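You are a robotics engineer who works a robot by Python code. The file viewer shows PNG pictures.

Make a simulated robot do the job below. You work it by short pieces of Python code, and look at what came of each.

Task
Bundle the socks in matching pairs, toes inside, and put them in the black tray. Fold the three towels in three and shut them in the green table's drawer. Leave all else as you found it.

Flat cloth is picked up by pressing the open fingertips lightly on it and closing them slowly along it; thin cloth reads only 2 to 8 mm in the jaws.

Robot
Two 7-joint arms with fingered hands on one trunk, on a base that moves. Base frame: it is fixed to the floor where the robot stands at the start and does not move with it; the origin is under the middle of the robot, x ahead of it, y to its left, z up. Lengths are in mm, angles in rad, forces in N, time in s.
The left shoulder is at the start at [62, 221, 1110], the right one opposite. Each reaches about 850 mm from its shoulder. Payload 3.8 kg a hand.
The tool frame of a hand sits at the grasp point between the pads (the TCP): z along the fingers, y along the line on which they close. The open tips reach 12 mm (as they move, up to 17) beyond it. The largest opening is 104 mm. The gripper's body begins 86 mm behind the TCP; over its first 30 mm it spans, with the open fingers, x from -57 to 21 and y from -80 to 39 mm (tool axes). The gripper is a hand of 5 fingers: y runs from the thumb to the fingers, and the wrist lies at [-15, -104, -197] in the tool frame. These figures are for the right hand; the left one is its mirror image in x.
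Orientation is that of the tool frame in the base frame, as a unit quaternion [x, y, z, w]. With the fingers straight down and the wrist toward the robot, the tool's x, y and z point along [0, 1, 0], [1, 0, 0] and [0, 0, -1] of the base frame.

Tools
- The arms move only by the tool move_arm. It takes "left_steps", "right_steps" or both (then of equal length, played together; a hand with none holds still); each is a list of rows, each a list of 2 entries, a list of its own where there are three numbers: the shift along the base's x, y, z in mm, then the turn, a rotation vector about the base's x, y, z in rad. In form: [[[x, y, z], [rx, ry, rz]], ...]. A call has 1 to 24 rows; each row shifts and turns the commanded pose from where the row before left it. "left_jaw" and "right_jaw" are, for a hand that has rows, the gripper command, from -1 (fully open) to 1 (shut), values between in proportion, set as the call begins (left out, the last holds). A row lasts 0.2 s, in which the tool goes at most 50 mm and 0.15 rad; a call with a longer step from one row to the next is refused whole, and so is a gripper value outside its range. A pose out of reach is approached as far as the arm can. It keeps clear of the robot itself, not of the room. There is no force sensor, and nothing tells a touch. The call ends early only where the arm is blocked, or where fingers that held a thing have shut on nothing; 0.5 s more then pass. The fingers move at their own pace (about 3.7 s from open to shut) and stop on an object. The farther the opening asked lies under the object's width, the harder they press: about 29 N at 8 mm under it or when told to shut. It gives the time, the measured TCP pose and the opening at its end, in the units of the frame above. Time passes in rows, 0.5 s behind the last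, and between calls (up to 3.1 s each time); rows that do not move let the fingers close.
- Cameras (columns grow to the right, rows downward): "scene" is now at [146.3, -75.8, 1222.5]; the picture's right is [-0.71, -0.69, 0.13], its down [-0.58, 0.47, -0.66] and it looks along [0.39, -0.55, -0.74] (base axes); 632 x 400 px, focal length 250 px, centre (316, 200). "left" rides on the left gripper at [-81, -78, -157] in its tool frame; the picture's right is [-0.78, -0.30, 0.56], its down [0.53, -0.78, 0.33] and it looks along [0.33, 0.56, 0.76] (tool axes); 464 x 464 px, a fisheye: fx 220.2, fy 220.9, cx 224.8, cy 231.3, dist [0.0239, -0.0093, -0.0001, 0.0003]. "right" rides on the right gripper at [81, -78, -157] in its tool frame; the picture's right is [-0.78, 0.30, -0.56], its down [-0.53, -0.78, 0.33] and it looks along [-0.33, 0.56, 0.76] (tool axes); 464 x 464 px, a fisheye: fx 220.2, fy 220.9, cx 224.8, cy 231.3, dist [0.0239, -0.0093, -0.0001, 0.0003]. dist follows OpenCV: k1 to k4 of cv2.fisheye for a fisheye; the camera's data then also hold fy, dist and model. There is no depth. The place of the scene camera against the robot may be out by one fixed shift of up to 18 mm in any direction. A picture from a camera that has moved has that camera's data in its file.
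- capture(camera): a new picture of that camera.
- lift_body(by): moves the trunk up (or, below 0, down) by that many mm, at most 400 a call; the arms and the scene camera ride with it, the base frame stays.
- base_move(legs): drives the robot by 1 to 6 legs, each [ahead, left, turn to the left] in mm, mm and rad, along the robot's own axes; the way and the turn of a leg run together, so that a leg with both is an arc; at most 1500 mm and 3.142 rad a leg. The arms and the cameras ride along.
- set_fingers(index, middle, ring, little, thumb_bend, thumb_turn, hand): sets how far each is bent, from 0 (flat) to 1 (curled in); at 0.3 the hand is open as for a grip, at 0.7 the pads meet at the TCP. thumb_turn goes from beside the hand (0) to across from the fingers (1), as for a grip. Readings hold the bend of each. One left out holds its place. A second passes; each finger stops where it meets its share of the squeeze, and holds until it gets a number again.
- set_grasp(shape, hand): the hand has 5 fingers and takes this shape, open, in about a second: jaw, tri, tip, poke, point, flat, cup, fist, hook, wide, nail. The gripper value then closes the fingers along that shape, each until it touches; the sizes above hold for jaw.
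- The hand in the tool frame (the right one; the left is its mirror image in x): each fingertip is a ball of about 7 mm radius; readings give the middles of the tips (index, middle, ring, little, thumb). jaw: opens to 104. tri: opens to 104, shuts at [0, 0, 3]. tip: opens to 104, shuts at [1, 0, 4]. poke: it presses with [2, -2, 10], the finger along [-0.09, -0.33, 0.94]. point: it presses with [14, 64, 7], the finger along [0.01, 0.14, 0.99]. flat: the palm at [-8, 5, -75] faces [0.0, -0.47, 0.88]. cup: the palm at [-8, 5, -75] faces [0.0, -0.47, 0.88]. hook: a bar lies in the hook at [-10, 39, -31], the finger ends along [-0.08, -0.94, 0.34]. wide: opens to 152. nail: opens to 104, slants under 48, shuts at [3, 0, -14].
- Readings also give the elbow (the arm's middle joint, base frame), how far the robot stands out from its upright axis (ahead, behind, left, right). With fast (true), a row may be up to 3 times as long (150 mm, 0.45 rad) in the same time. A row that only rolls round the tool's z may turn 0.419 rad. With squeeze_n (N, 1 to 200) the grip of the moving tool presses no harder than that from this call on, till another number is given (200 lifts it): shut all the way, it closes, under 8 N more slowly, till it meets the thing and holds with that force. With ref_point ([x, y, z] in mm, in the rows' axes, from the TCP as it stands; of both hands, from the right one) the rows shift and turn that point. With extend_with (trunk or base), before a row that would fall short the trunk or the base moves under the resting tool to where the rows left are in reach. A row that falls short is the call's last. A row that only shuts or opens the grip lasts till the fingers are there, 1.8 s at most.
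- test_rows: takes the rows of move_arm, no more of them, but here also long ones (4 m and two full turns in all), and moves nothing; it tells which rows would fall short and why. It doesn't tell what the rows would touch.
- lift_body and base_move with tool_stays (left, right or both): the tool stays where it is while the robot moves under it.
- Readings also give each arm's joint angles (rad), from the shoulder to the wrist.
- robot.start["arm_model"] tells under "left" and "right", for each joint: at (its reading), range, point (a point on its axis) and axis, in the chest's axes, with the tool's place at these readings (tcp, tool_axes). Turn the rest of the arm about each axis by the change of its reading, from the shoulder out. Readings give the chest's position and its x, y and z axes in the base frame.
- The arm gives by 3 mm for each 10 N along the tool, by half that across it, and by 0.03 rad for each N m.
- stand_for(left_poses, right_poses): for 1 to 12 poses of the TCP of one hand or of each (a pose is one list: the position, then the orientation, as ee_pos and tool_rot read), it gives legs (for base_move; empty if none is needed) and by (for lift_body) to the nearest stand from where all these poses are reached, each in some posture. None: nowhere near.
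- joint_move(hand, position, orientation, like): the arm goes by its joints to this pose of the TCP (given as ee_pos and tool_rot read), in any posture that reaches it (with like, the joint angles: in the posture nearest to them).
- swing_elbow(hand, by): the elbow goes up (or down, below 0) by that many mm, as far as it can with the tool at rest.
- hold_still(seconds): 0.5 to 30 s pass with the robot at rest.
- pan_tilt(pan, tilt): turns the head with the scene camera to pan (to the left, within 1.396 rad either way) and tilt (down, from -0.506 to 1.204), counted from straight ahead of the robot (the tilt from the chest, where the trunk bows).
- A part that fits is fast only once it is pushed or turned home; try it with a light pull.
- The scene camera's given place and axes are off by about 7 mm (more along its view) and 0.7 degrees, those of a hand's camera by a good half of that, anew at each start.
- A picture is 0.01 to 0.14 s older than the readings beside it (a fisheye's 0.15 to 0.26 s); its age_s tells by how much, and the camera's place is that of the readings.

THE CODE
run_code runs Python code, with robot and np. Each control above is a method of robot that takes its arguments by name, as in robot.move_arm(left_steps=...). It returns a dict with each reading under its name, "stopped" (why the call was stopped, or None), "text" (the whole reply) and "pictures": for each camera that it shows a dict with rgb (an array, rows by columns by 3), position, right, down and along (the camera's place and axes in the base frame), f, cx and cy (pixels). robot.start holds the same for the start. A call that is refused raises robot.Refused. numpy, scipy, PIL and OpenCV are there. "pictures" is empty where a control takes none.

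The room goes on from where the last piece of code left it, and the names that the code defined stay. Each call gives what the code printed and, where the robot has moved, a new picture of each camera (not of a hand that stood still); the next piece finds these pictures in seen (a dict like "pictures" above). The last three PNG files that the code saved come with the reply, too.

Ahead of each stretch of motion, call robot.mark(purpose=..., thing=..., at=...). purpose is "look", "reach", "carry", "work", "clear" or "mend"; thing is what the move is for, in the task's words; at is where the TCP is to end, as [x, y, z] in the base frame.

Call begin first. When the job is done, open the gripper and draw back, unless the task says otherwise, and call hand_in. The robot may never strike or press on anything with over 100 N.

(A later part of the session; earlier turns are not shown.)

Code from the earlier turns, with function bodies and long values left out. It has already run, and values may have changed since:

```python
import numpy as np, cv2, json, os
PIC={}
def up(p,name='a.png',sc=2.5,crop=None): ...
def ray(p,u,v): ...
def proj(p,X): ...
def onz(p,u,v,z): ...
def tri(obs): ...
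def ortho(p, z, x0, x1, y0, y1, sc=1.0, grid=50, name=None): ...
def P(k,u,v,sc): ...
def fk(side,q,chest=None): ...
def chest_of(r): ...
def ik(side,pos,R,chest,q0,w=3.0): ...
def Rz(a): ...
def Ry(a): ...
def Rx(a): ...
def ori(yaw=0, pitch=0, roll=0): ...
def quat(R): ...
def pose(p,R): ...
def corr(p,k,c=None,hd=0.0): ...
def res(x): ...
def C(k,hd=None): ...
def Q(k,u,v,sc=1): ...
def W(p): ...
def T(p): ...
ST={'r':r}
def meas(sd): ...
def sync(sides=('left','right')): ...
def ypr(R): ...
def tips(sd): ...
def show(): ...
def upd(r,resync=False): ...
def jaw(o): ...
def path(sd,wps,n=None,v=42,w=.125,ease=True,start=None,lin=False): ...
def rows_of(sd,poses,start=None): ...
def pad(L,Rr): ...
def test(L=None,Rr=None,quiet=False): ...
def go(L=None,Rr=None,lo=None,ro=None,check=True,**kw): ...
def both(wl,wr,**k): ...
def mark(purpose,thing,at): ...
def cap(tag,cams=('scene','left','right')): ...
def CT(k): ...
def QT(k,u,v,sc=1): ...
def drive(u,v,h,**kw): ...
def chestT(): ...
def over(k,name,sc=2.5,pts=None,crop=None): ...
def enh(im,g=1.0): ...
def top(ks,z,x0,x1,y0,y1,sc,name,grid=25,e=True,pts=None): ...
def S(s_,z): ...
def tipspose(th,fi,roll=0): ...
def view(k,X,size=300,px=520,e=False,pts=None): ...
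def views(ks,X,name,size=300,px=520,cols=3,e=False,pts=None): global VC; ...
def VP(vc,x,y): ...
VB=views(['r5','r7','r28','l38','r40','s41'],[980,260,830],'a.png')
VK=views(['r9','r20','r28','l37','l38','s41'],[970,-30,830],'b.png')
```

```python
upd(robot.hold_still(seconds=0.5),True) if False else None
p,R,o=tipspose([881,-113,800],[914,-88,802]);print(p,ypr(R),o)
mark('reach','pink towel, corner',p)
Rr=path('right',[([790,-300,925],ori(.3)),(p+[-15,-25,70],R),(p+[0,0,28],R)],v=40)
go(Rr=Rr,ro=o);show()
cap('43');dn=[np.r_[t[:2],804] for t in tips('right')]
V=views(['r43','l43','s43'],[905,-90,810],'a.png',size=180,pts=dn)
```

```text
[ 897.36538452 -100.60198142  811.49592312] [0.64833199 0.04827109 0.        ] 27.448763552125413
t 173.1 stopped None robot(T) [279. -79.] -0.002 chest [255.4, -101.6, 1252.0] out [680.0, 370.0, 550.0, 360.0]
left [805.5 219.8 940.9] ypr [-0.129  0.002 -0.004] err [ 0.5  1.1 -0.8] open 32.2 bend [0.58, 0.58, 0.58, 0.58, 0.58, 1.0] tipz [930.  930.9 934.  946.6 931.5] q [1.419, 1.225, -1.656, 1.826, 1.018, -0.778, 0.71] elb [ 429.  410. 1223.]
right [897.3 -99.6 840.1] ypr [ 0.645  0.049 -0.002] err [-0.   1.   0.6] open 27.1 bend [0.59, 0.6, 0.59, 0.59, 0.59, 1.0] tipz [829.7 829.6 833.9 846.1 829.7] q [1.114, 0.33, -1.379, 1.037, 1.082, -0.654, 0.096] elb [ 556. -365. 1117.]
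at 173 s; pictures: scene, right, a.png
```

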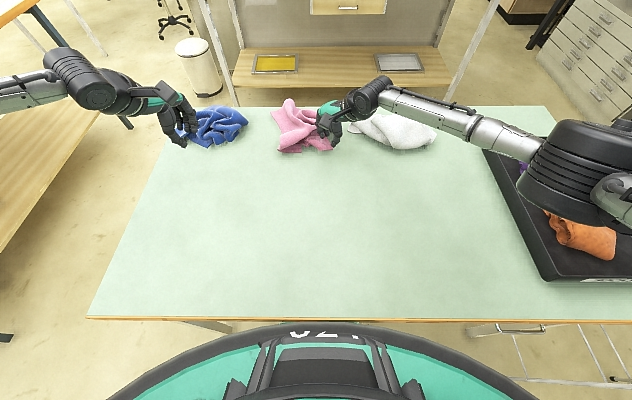

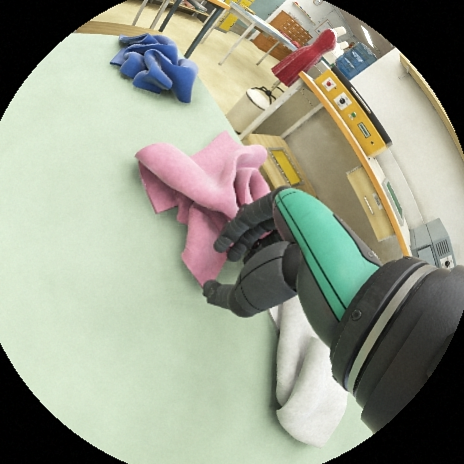

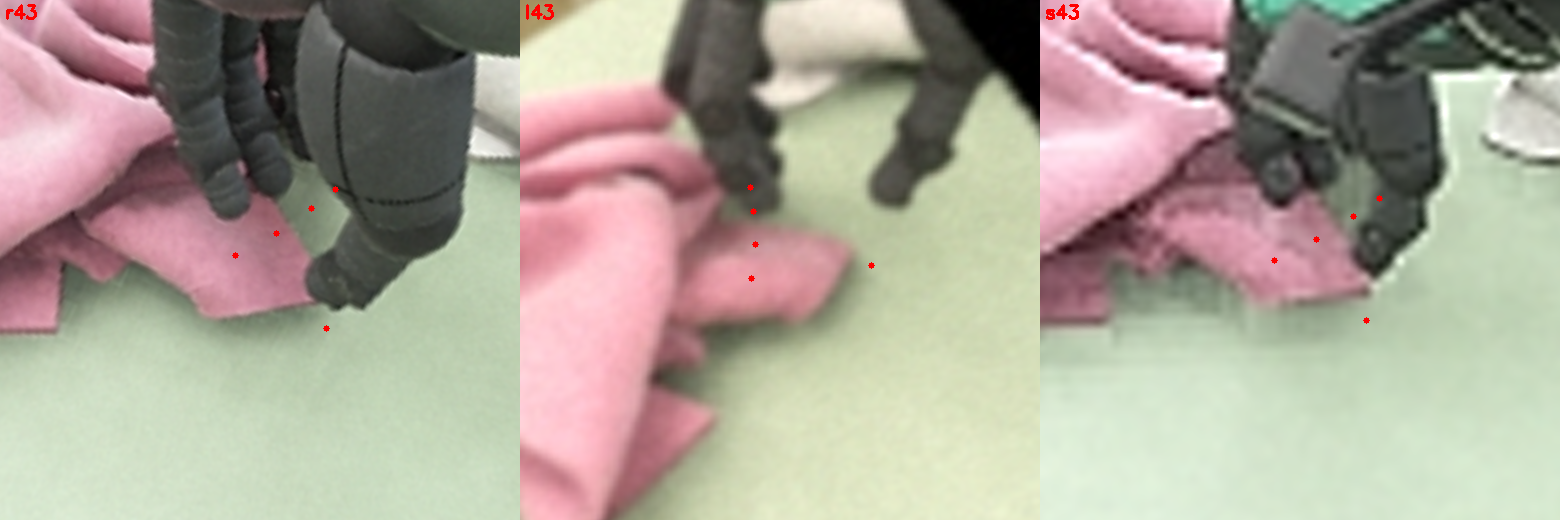

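```python
p=p+[4,2,0]
go(Rr=path('right',[(p,R)],n=4));show()
cap('44',('left','right'))
go(Rr=[(p,R)]*7,ro=0);print(ST['r']['right_fingertips'])
cap('45',('left','right'))
go(Rr=path('right',[(p+[-8,-6,35],R)],n=4));show()
cap('46')
V=views(['r44','r45','r46','l44','l45','l46'],[900,-95,820],'a.png',size=160)
```

```text
t 174.4 stopped None robot(T) [279. -79.] -0.003 chest [254.5, -101.9, 1252.2] out [690.0, 370.0, 550.0, 350.0]
left [804.9 219.5 941.2] ypr [-0.129  0.003 -0.002] err [-0.1  0.8 -0.5] open 32.2 bend [0.58, 0.58, 0.58, 0.58, 0.58, 1.0] tipz [930.3 931.2 934.4 947.  931.7] q [1.419, 1.225, -1.656, 1.824, 1.016, -0.778, 0.71] elb [ 429.  410. 1223.]
right [901.5 -97.4 814.4] ypr [ 0.644  0.054 -0.002] err [0.2 1.2 2.9] open 27.4 bend [0.6, 0.6, 0.59, 0.59, 0.59, 1.0] tipz [804.3 804.  808.3 820.5 803.9] q [1.082, 0.265, -1.372, 0.909, 1.114, -0.595, 0.014] elb [ 555. -347. 1107.]
[[6.8, 4.2, 5.1], [-6.6, 5.5, 4.6], [-27.9, -0.5, 0.0], [-43.7, 1.9, -12.2], [1.5, -7.7, 4.0]]
t 178.8 stopped None robot(T) [279. -79.] -0.002 chest [255.4, -101.8, 1252.0] out [670.0, 370.0, 550.0, 370.0]
left [805.6 219.5 940.9] ypr [-0.129  0.002 -0.004] err [ 0.6  0.8 -0.8] open 32.2 bend [0.58, 0.58, 0.58, 0.58, 0.58, 1.0] tipz [930.  930.9 934.  946.6 931.5] q [1.419, 1.225, -1.656, 1.826, 1.018, -0.778, 0.71] elb [ 429.  410. 1223.]
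right [ 894.1 -103.6  846.4] ypr [ 0.644  0.05  -0.004] err [ 0.7  1.  -0.1] open 0.0 bend [0.69, 0.7, 0.72, 0.72, 0.7, 1.0] tipz [834.5 835.1 839.5 851.8 835. ] q [1.127, 0.361, -1.396, 1.086, 1.077, -0.66, 0.129] elb [ 555. -374. 1121.]
at 179 s; pictures: scene, right, a.png
```

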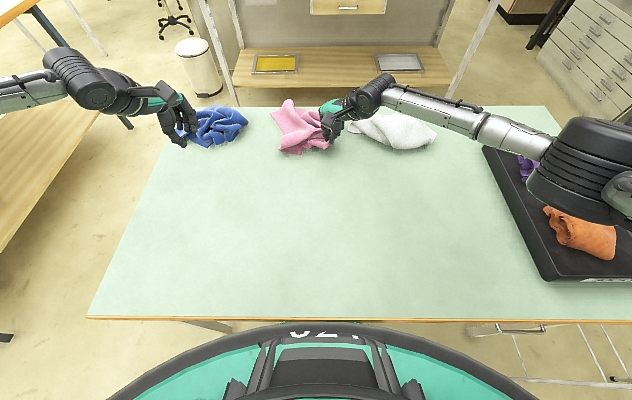

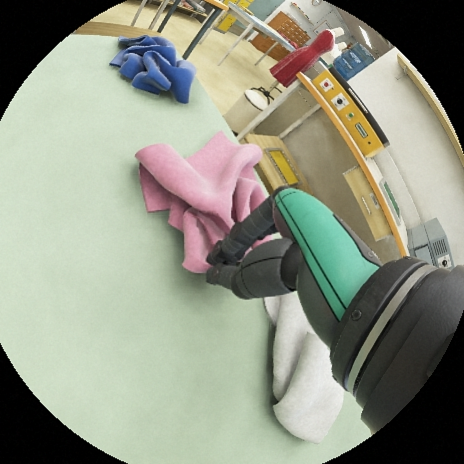

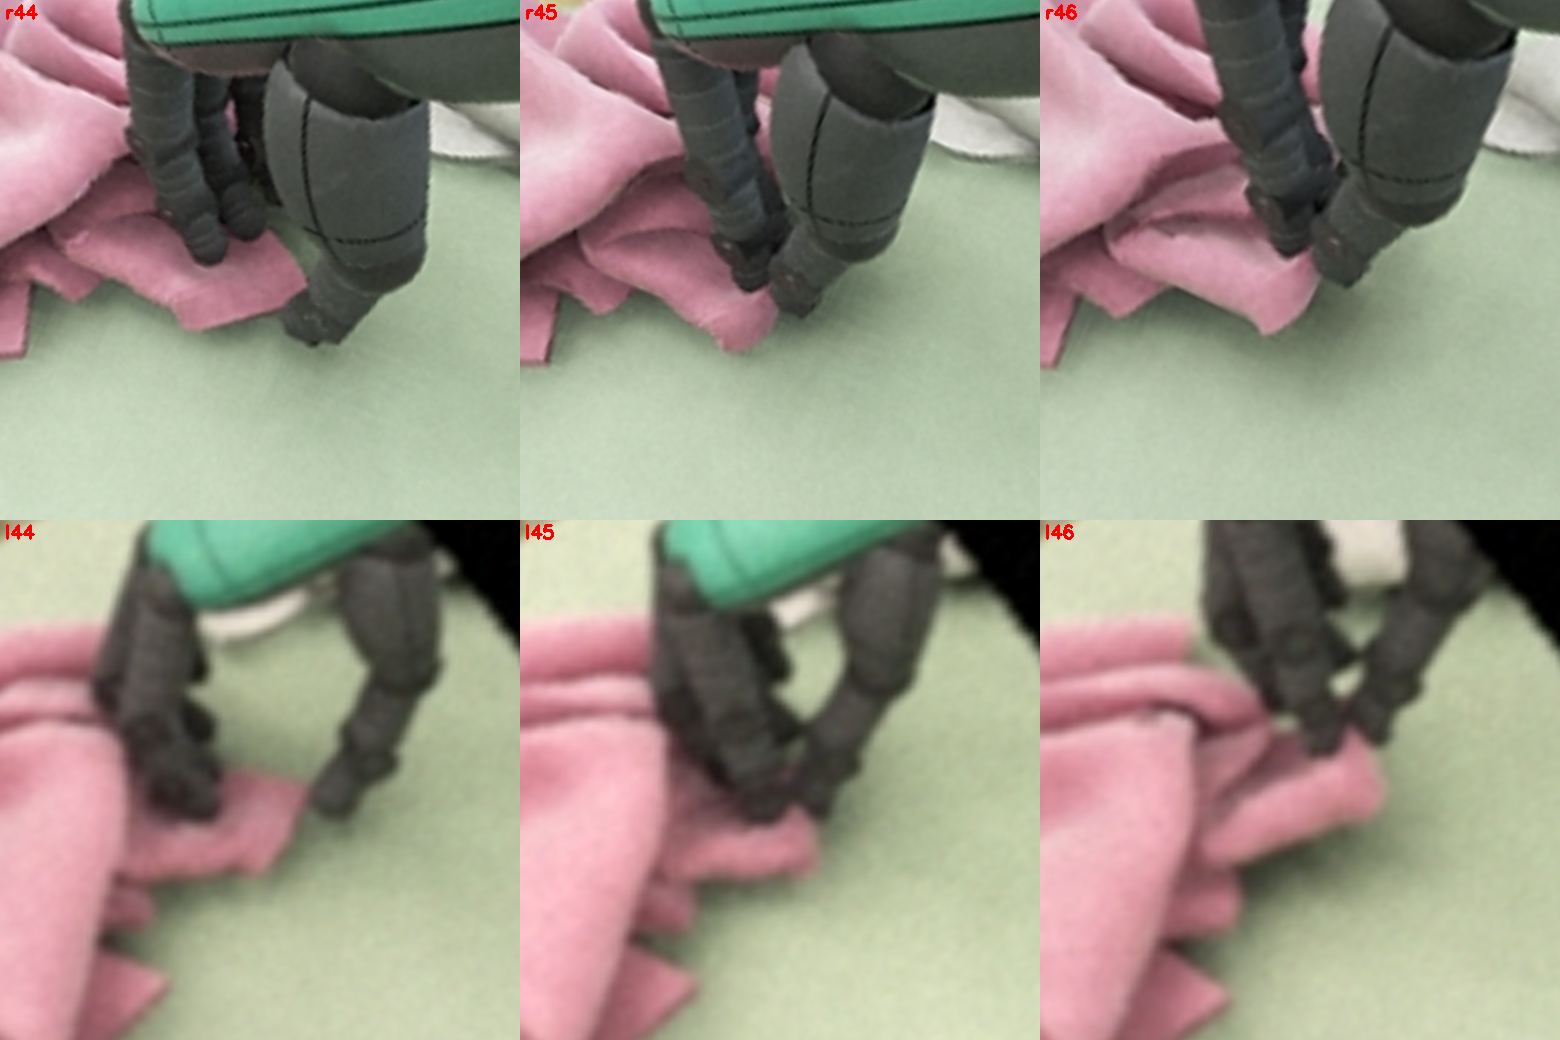

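```python
mark('work','pink towel, spread',[770,-215,880])
Rr=path('right',[([850,-150,872],ori(.7,.03)),([770,-215,880],ori(.7,0))],v=25)
L=path('left',[([770,130,930],ori(-.15))],n=len(Rr))
go(L,Rr);show()
cap('47')
V=views(['r47','l47','s47'],[890,-70,820],'a.png',size=420)
top(['s47'],806,720,1100,-260,120,2.6,'b.png',e=False)
```

```text
t 181.1 stopped None robot(T) [279. -79.] -0.002 chest [255.2, -102.0, 1252.4] out [550.0, 370.0, 540.0, 510.0]
left [770.2 130.7 929. ] ypr [-0.144  0.003 -0.002] err [ 0.2  0.7 -1. ] open 32.2 bend [0.58, 0.58, 0.58, 0.58, 0.58, 1.0] tipz [918.1 919.  922.2 934.8 919.5] q [1.349, 1.124, -1.637, 2.004, 0.777, -0.918, 1.016] elb [ 452.  396. 1208.]
right [ 770.5 -214.8  879.9] ypr [ 0.701  0.001 -0.002] err [ 0.5  0.2 -0.1] open 0.0 bend [0.68, 0.7, 0.72, 0.72, 0.7, 1.0] tipz [867.8 868.3 872.9 885.2 868.9] q [1.058, 0.946, -1.389, 1.801, 1.047, -0.74, 0.232] elb [ 470. -518. 1152.]
at 181 s; pictures: scene, right, left, a.png, b.png
```

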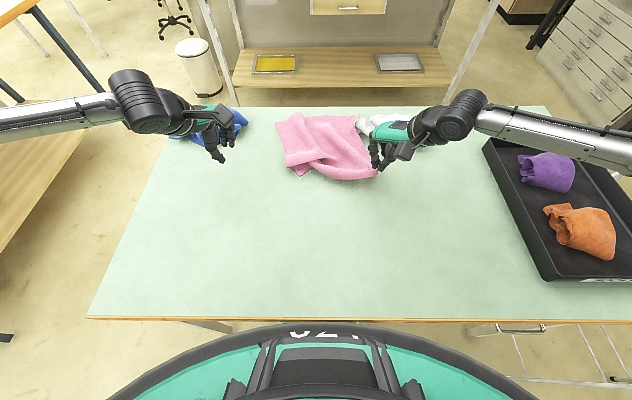

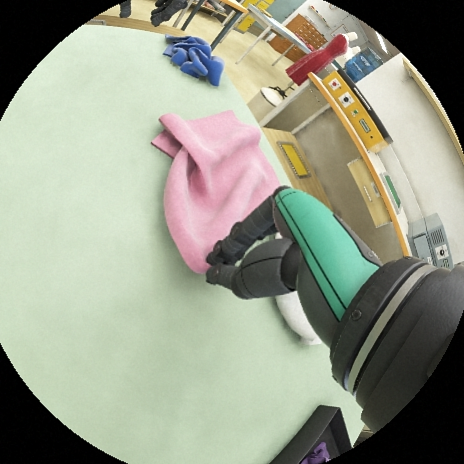

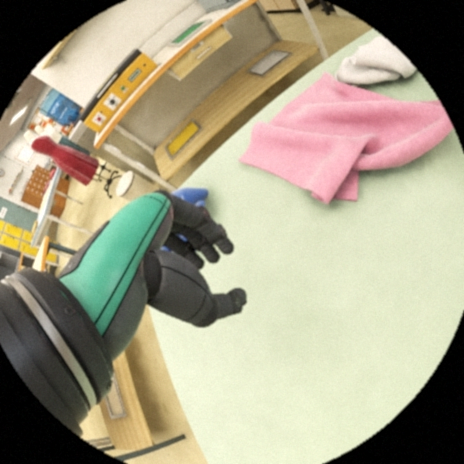

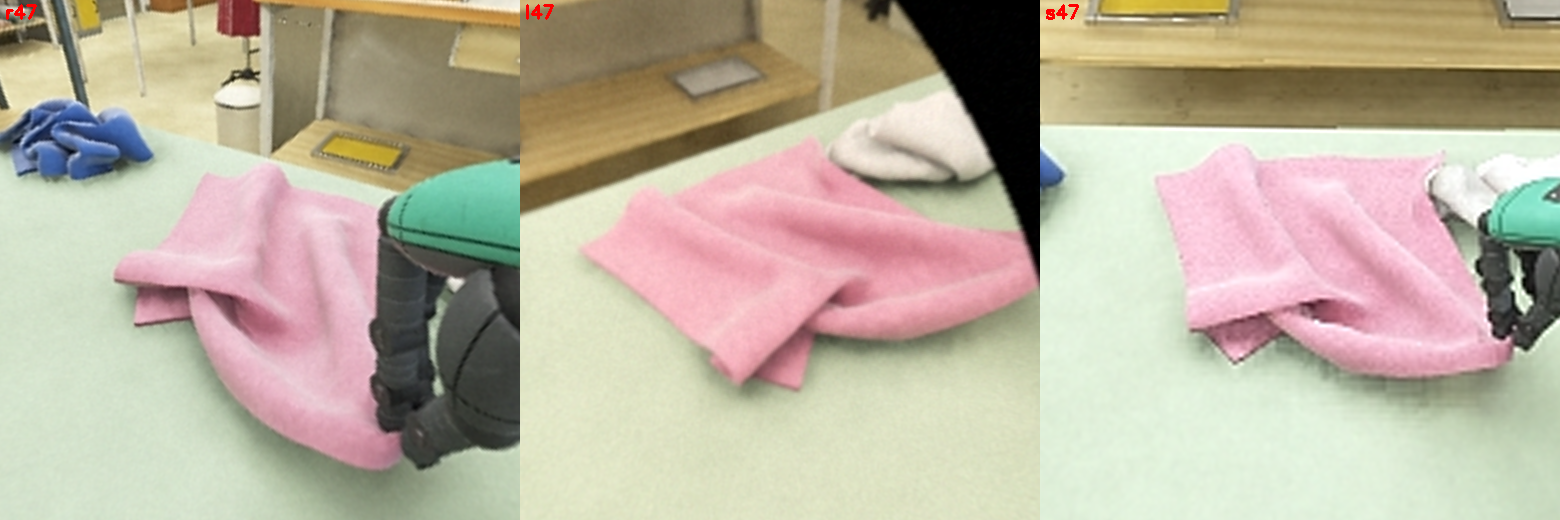

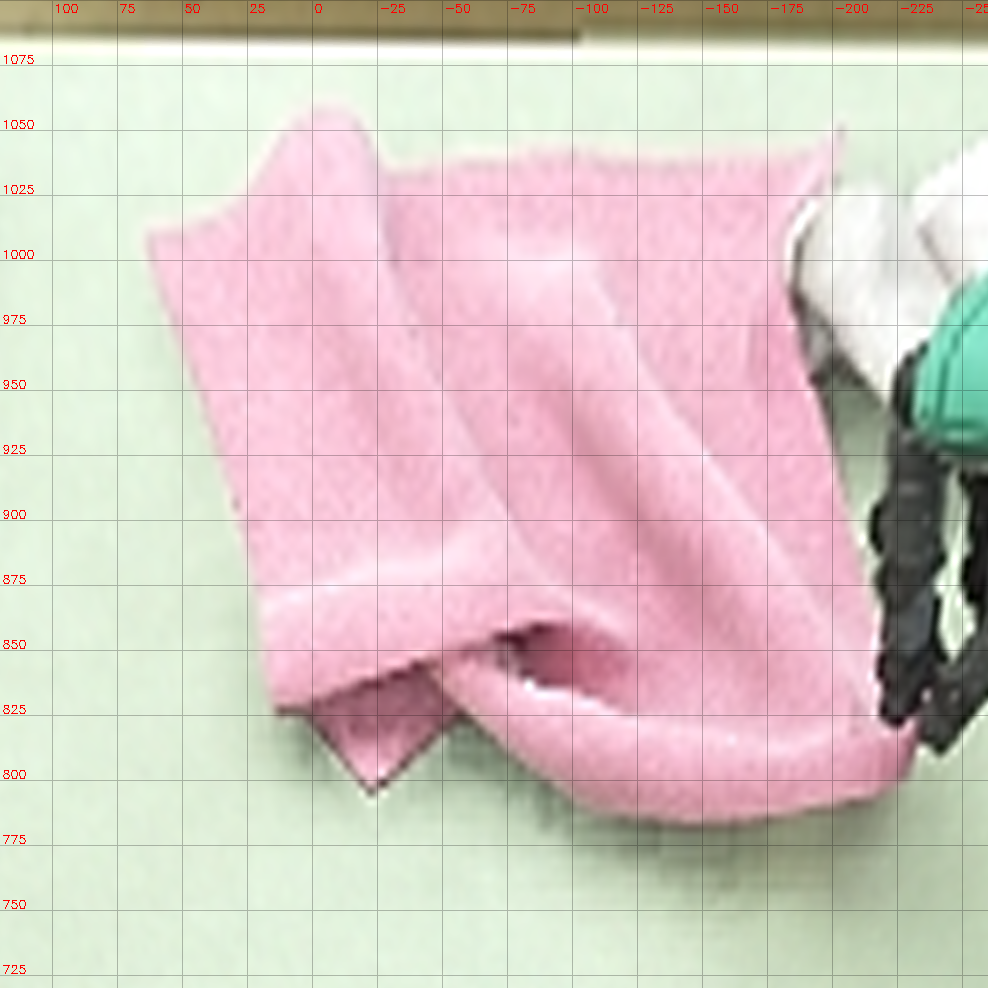

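```python
print(tri([VP(V,134,326),VP(V,800,390),VP(V,1236,363)]),tri([VP(V,114,279),VP(V,739,384),VP(V,1189,330)]))
pl,Rl,o=tipspose([790,-25,801],[821,-18,802.5]);print(pl,ypr(Rl),o)
mark('reach','pink towel, second corner',pl)
L=path('left',[(pl+[-25,35,70],Rl),(pl+[-12,0,28],Rl)],v=35)
go(L,lo=o);show()
cap('48');dn=[np.r_[(t+[12,0,0])[:2],804] for t in tips('left')]
V=views(['r48','l48','s48'],[810,-20,810],'a.png',size=180,pts=dn)
```

```text
(array([792.8, -23.2, 808.2]), [0.6, 0.7, 1.0]) (array([812. ,  11.7, 822.7]), [0.2, 0.3, 0.5])
[805.33904057 -21.53634568 812.24610799] [ 2.22081902e-01  4.71637564e-02 -1.38777878e-17] 17.815876539866068
t 183.2 stopped None robot(T) [279. -79.] -0.002 chest [255.1, -101.9, 1252.7] out [570.0, 370.0, 400.0, 510.0]
left [793.7 -21.6 839.5] ypr [ 0.223  0.048 -0.   ] err [ 0.3 -0.  -0.7] open 18.5 bend [0.63, 0.64, 0.63, 0.63, 0.63, 1.0] tipz [829.  828.6 833.5 846.3 828.5] q [1.18, 0.483, -1.679, 1.632, 0.426, -1.286, 1.662] elb [ 550.  254. 1132.]
right [ 770.7 -214.6  880.1] ypr [ 0.701 -0.     0.   ] err [0.7 0.4 0.1] open 0.0 bend [0.68, 0.7, 0.72, 0.72, 0.7, 1.0] tipz [868.  868.5 873.1 885.3 869.1] q [1.058, 0.944, -1.389, 1.798, 1.049, -0.74, 0.23] elb [ 471. -517. 1152.]
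at 183 s; pictures: scene, left, a.png
```

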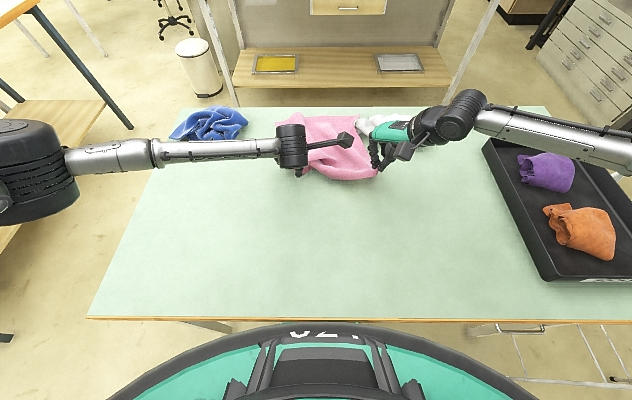

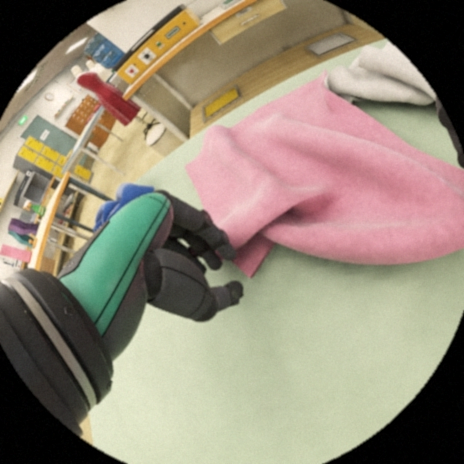

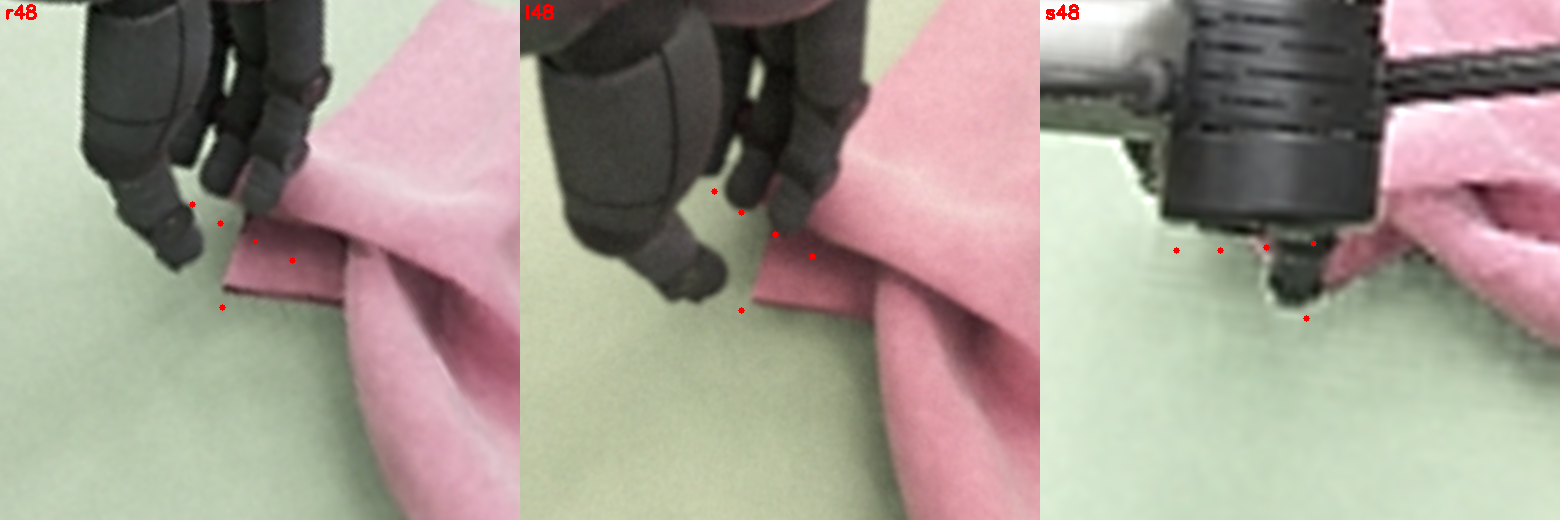

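```python
pl=pl+[3,-2,0]
go(path('left',[(pl+[-8,0,10],Rl),(pl,Rl)],n=4));show()
cap('49',('left','right'))
go([(pl,Rl)]*6,lo=0);print(ST['r']['left_fingertips'])
cap('50',('left','right'))
go(path('left',[(pl+[-25,5,25],Rl)],n=4));show()
cap('51')
V=views(['r49','r50','r51','l49','l50','l51'],[800,-20,820],'a.png',size=160)
```

```text
t 184.4 stopped None robot(T) [279. -79.] -0.002 chest [254.3, -101.6, 1252.7] out [580.0, 370.0, 380.0, 510.0]
left [808.6 -23.3 814.7] ypr [ 0.223  0.052 -0.002] err [0.3 0.2 2.5] open 18.7 bend [0.64, 0.65, 0.63, 0.63, 0.63, 1.0] tipz [805.2 805.4 808.7 821.5 803.6] q [1.143, 0.429, -1.681, 1.504, 0.4, -1.213, 1.651] elb [ 550.  240. 1121.]
right [ 770.2 -214.6  880.4] ypr [ 0.701  0.001 -0.002] err [0.2 0.4 0.4] open 0.0 bend [0.68, 0.7, 0.72, 0.72, 0.7, 1.0] tipz [868.3 868.8 873.4 885.7 869.4] q [1.058, 0.944, -1.389, 1.796, 1.049, -0.74, 0.23] elb [ 471. -517. 1152.]
[[-7.0, 3.1, 4.0], [10.1, -1.6, 3.6], [28.4, 0.2, 0.7], [43.6, 1.8, -12.1], [1.4, -0.6, 3.5]]
t 188.2 stopped None robot(T) [279. -79.] -0.002 chest [255.2, -101.8, 1252.6] out [550.0, 370.0, 400.0, 510.0]
left [783.9 -17.6 836.8] ypr [ 0.223  0.049 -0.002] err [ 0.6  0.9 -0.4] open 0.0 bend [0.7, 0.72, 0.71, 0.71, 0.7, 1.0] tipz [825.2 827.7 829.6 842.1 826.3] q [1.171, 0.504, -1.689, 1.67, 0.408, -1.297, 1.682] elb [ 546.  260. 1131.]
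right [ 770.8 -214.7  880.2] ypr [ 0.701 -0.     0.   ] err [0.8 0.3 0.2] open 0.0 bend [0.68, 0.7, 0.72, 0.72, 0.7, 1.0] tipz [868.1 868.6 873.2 885.4 869.2] q [1.058, 0.944, -1.389, 1.798, 1.049, -0.74, 0.23] elb [ 471. -517. 1152.]
at 188 s; pictures: scene, left, a.png
```

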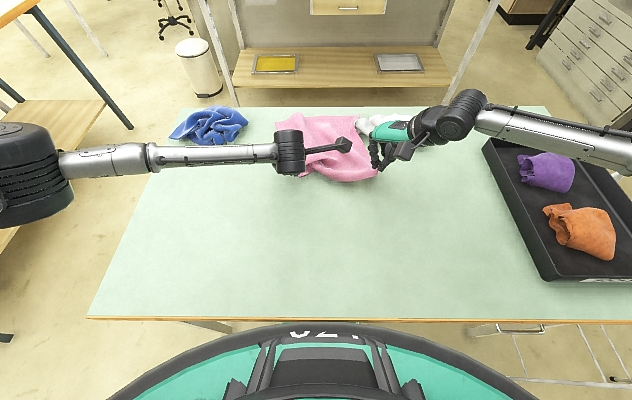

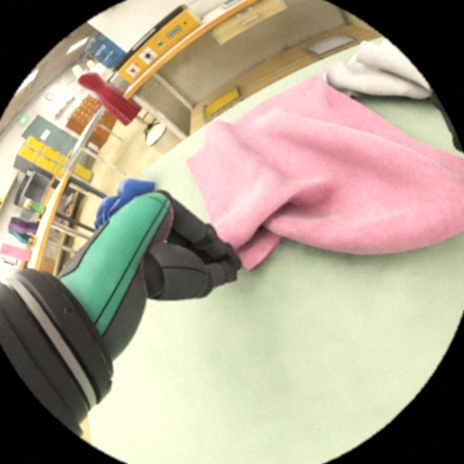

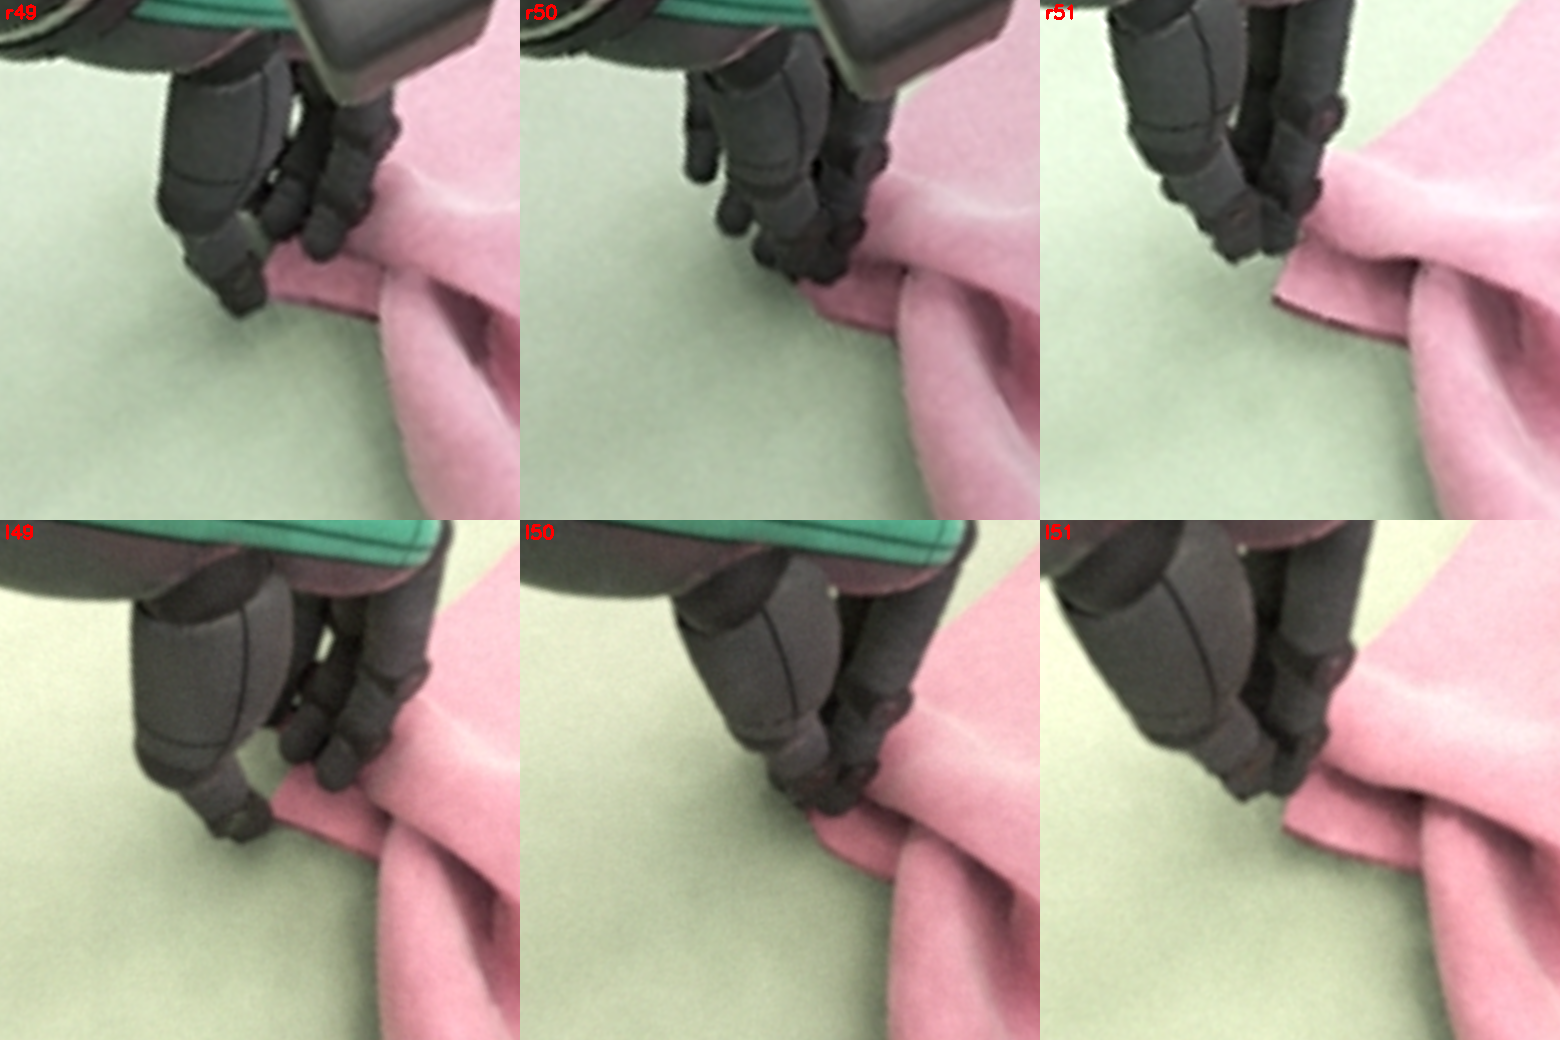

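```python
def gap(sd):
    f=np.array(ST['r'][sd+'_fingertips']);return round(float(f[:2,1].mean()-f[4,1]),1)
V=views(['r51','l51','s51'],[800,-20,810],'a.png',size=130)
top(['r51','l51'],805,750,870,-90,40,5,'b.png',grid=10,e=False)
```

```text
at 188 s; pictures: a.png, b.png
```

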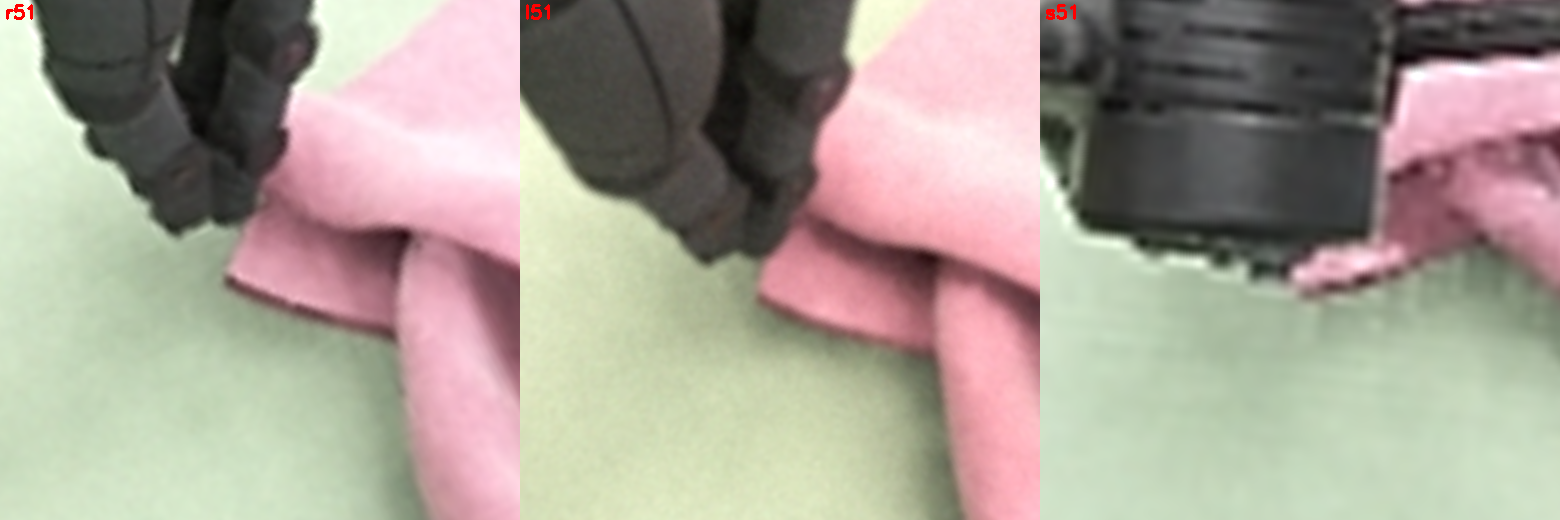

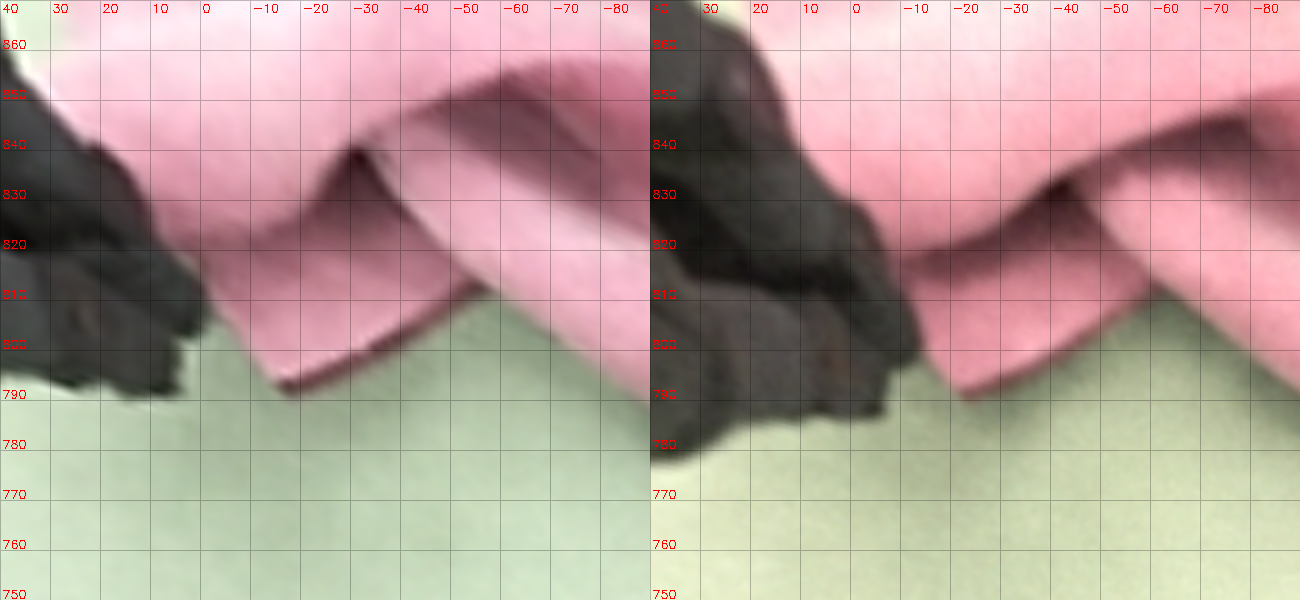

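```python
def thpose(th,yaw,pitch,o):
    d=Rz(yaw)@np.array([np.cos(pitch),0,np.sin(pitch)])*(o+14)
    p,R,_=tipspose(th,np.array(th,float)+d);return p,R
mark('mend','pink towel, second corner',[760,-20,813])
a0=thpose([796,-26,822],0.0,.55,36);a1=thpose([797,-26,802],0.0,.55,36)
L=path('left',[a0],n=7)+path('left',[a1],n=3,start=a0,ease=False)
go(L,lo=36);show()
cap('52',('left','right'))
a2=thpose([765,-22,802],0.0,.5,36);a3=thpose([735,-18,802],0.0,.3,36)
go(path('left',[a2,a3],v=12,w=.08));show()
cap('53')
V=views(['r52','l52','r53','l53'],[785,-20,815],'a.png',size=190,cols=2)
```

```text
t 190.8 stopped None robot(T) [279. -79.] -0.002 chest [254.6, -101.8, 1251.9] out [580.0, 370.0, 410.0, 510.0]
left [817.2 -25.9 827. ] ypr [-0.001  0.555 -0.002] err [0.7 0.1 1.9] open 34.8 bend [0.55, 0.56, 0.56, 0.56, 0.57, 1.0] tipz [829.  830.1 833.7 843.8 806.6] q [1.1, 0.496, -1.883, 1.614, -0.312, -1.199, 1.974] elb [ 535.  259. 1108.]
right [ 770.3 -214.7  880.2] ypr [ 0.701  0.001 -0.002] err [0.3 0.3 0.2] open 0.0 bend [0.68, 0.7, 0.72, 0.72, 0.7, 1.0] tipz [868.1 868.6 873.2 885.5 869.2] q [1.059, 0.946, -1.388, 1.799, 1.049, -0.742, 0.23] elb [ 471. -518. 1151.]
t 192.7 stopped None robot(T) [279. -79.] -0.002 chest [254.8, -101.9, 1252.3] out [550.0, 370.0, 430.0, 510.0]
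left [759.3 -18.4 822.9] ypr [-0.003  0.306 -0.006] err [ 1.4 -0.4  3.2] open 35.8 bend [0.55, 0.56, 0.56, 0.56, 0.56, 1.0] tipz [818.6 819.6 823.5 834.6 805.4] q [1.127, 0.6, -1.852, 1.824, -0.038, -1.21, 1.82] elb [ 527.  286. 1122.]
right [ 770.4 -214.7  880.1] ypr [0.701 0.002 0.001] err [0.4 0.3 0.1] open 0.0 bend [0.68, 0.7, 0.72, 0.72, 0.7, 1.0] tipz [868.  868.5 873.1 885.3 869.1] q [1.059, 0.944, -1.389, 1.799, 1.049, -0.742, 0.23] elb [ 471. -517. 1152.]
at 193 s; pictures: scene, left, a.png
```

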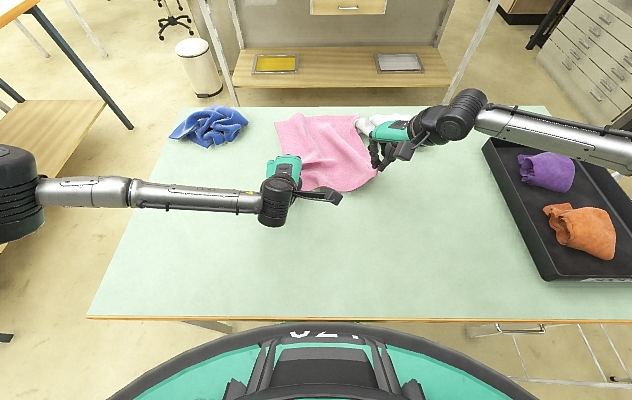

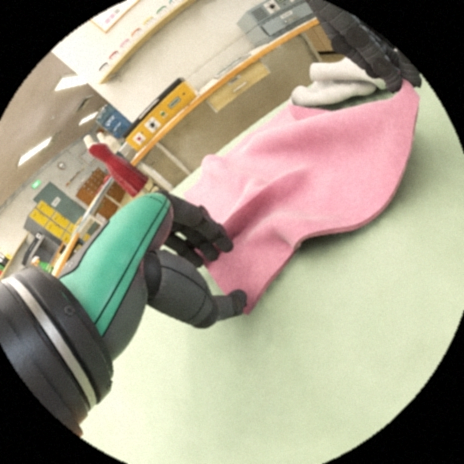

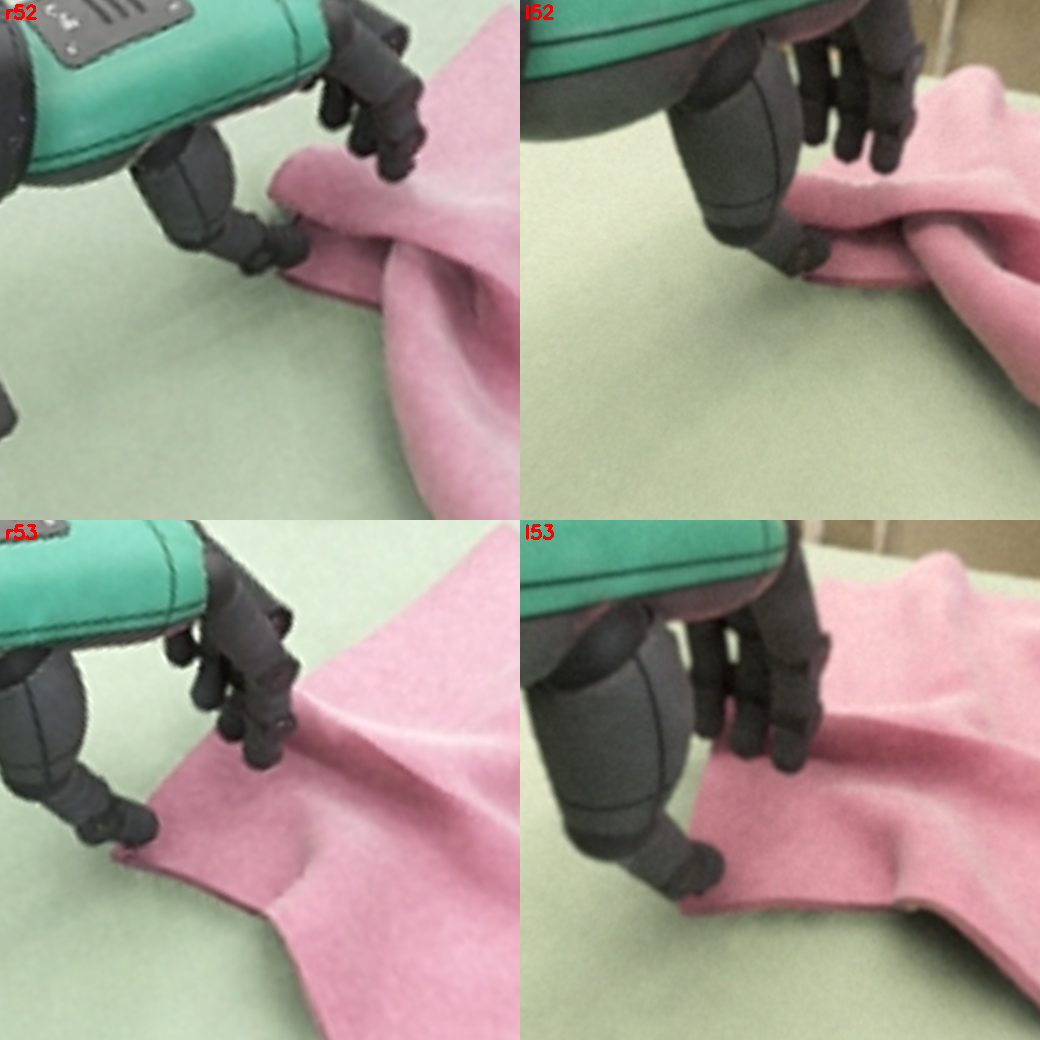

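```python
a4=thpose([733,-17,802],-0.3,0.0,36)
go(path('left',[a4],w=.1));show()
go([a4]*9,lo=0);print(gap('left'))
cap('54',('left','right'))
V=views(['r54','l54'],[760,-25,815],'a.png',size=160,cols=2)
```

```text
t 194.4 stopped None robot(T) [279. -79.] -0.002 chest [254.8, -101.8, 1252.4] out [550.0, 370.0, 440.0, 510.0]
left [758.7 -23.9 815.5] ypr [-0.296  0.007 -0.004] err [1.8 0.4 3. ] open 39.4 bend [0.56, 0.56, 0.56, 0.56, 0.54, 1.0] tipz [804.8 804.9 808.5 819.9 805.6] q [1.307, 0.614, -1.902, 1.733, 0.483, -0.848, 1.367] elb [ 544.  289. 1163.]
right [ 770.5 -214.6  880.2] ypr [ 0.701  0.001 -0.002] err [0.5 0.4 0.2] open 0.0 bend [0.68, 0.7, 0.72, 0.72, 0.7, 1.0] tipz [868.1 868.6 873.2 885.5 869.2] q [1.059, 0.944, -1.389, 1.799, 1.049, -0.742, 0.23] elb [ 471. -517. 1152.]
STOPPED stopped in row 8 (left hand): the held thing left the tool; the commanded pose is now the measured one
t 196.9 stopped stopped in row 8 (left hand): the held thing left the tool; the commanded pose is now the measured one robot(T) [279. -79.] -0.002 chest [255.1, -101.8, 1252.3] out [550.0, 370.0, 440.0, 510.0]
left [757.8 -25.1 816.3] ypr [-0.299  0.007 -0.004] err [ 1.  -0.8  3.8] open 0.0 bend [0.69, 0.71, 0.72, 0.72, 0.71, 1.0] tipz [804.6 805.  809.4 820.4 810.1] q [1.306, 0.614, -1.901, 1.738, 0.483, -0.85, 1.367] elb [ 544.  290. 1163.]
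right [ 770.6 -214.6  880.1] ypr [ 0.701 -0.     0.   ] err [0.6 0.4 0.1] open 0.0 bend [0.68, 0.7, 0.72, 0.72, 0.7, 1.0] tipz [868.  868.5 873.1 885.3 869.1] q [1.059, 0.944, -1.389, 1.799, 1.049, -0.742, 0.23] elb [ 471. -517. 1152.]
Traceback (most recent call last):
  File "code60", line 4, in <module>
    go([a4]*9,lo=0);print(gap('left'))
    ~~^^^^^^^^^^^^^
  File "code10", line 77, in go
    print('STOPPED',r['stopped']);show();sync();raise RuntimeError('stopped')
                                                ^^^^^^^^^^^^^^^^^^^^^^^^^^^^^
RuntimeError: stopped
at 197 s; pictures: scene, left
```

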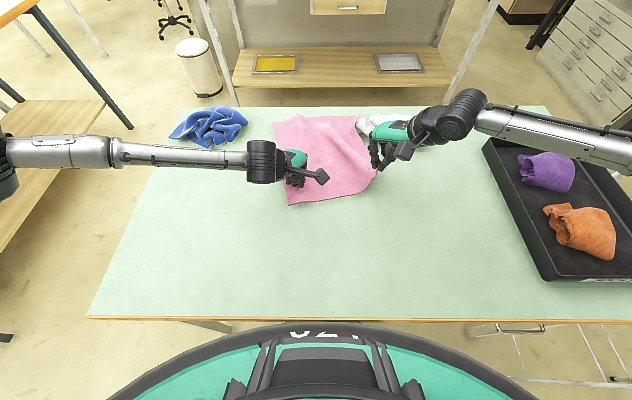

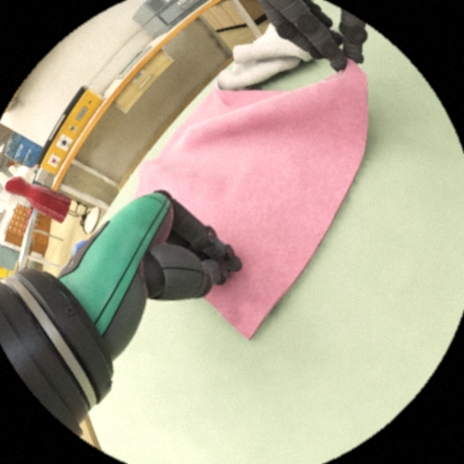

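```python
cap('54');print(ST['r']['left_fingertips'],tips('left').round(1))
V=views(['r54','l54'],[750,-25,815],'a.png',size=160,cols=2,px=700)
top(['s54','l54'],804,660,1080,-270,90,2,'b.png',e=False)
```

```text
[[-7.8, 3.7, 4.8], [11.5, 1.4, 4.3], [27.3, -1.3, -0.2], [41.5, 1.1, -11.3], [0.3, 9.0, -0.7]] [[759.1 -33.7 811.6]
 [762.6 -14.6 812. ]
 [764.6   1.3 816.4]
 [771.1  14.3 827.4]
 [766.5 -27.5 817.1]]
at 200 s; pictures: a.png, b.png
```

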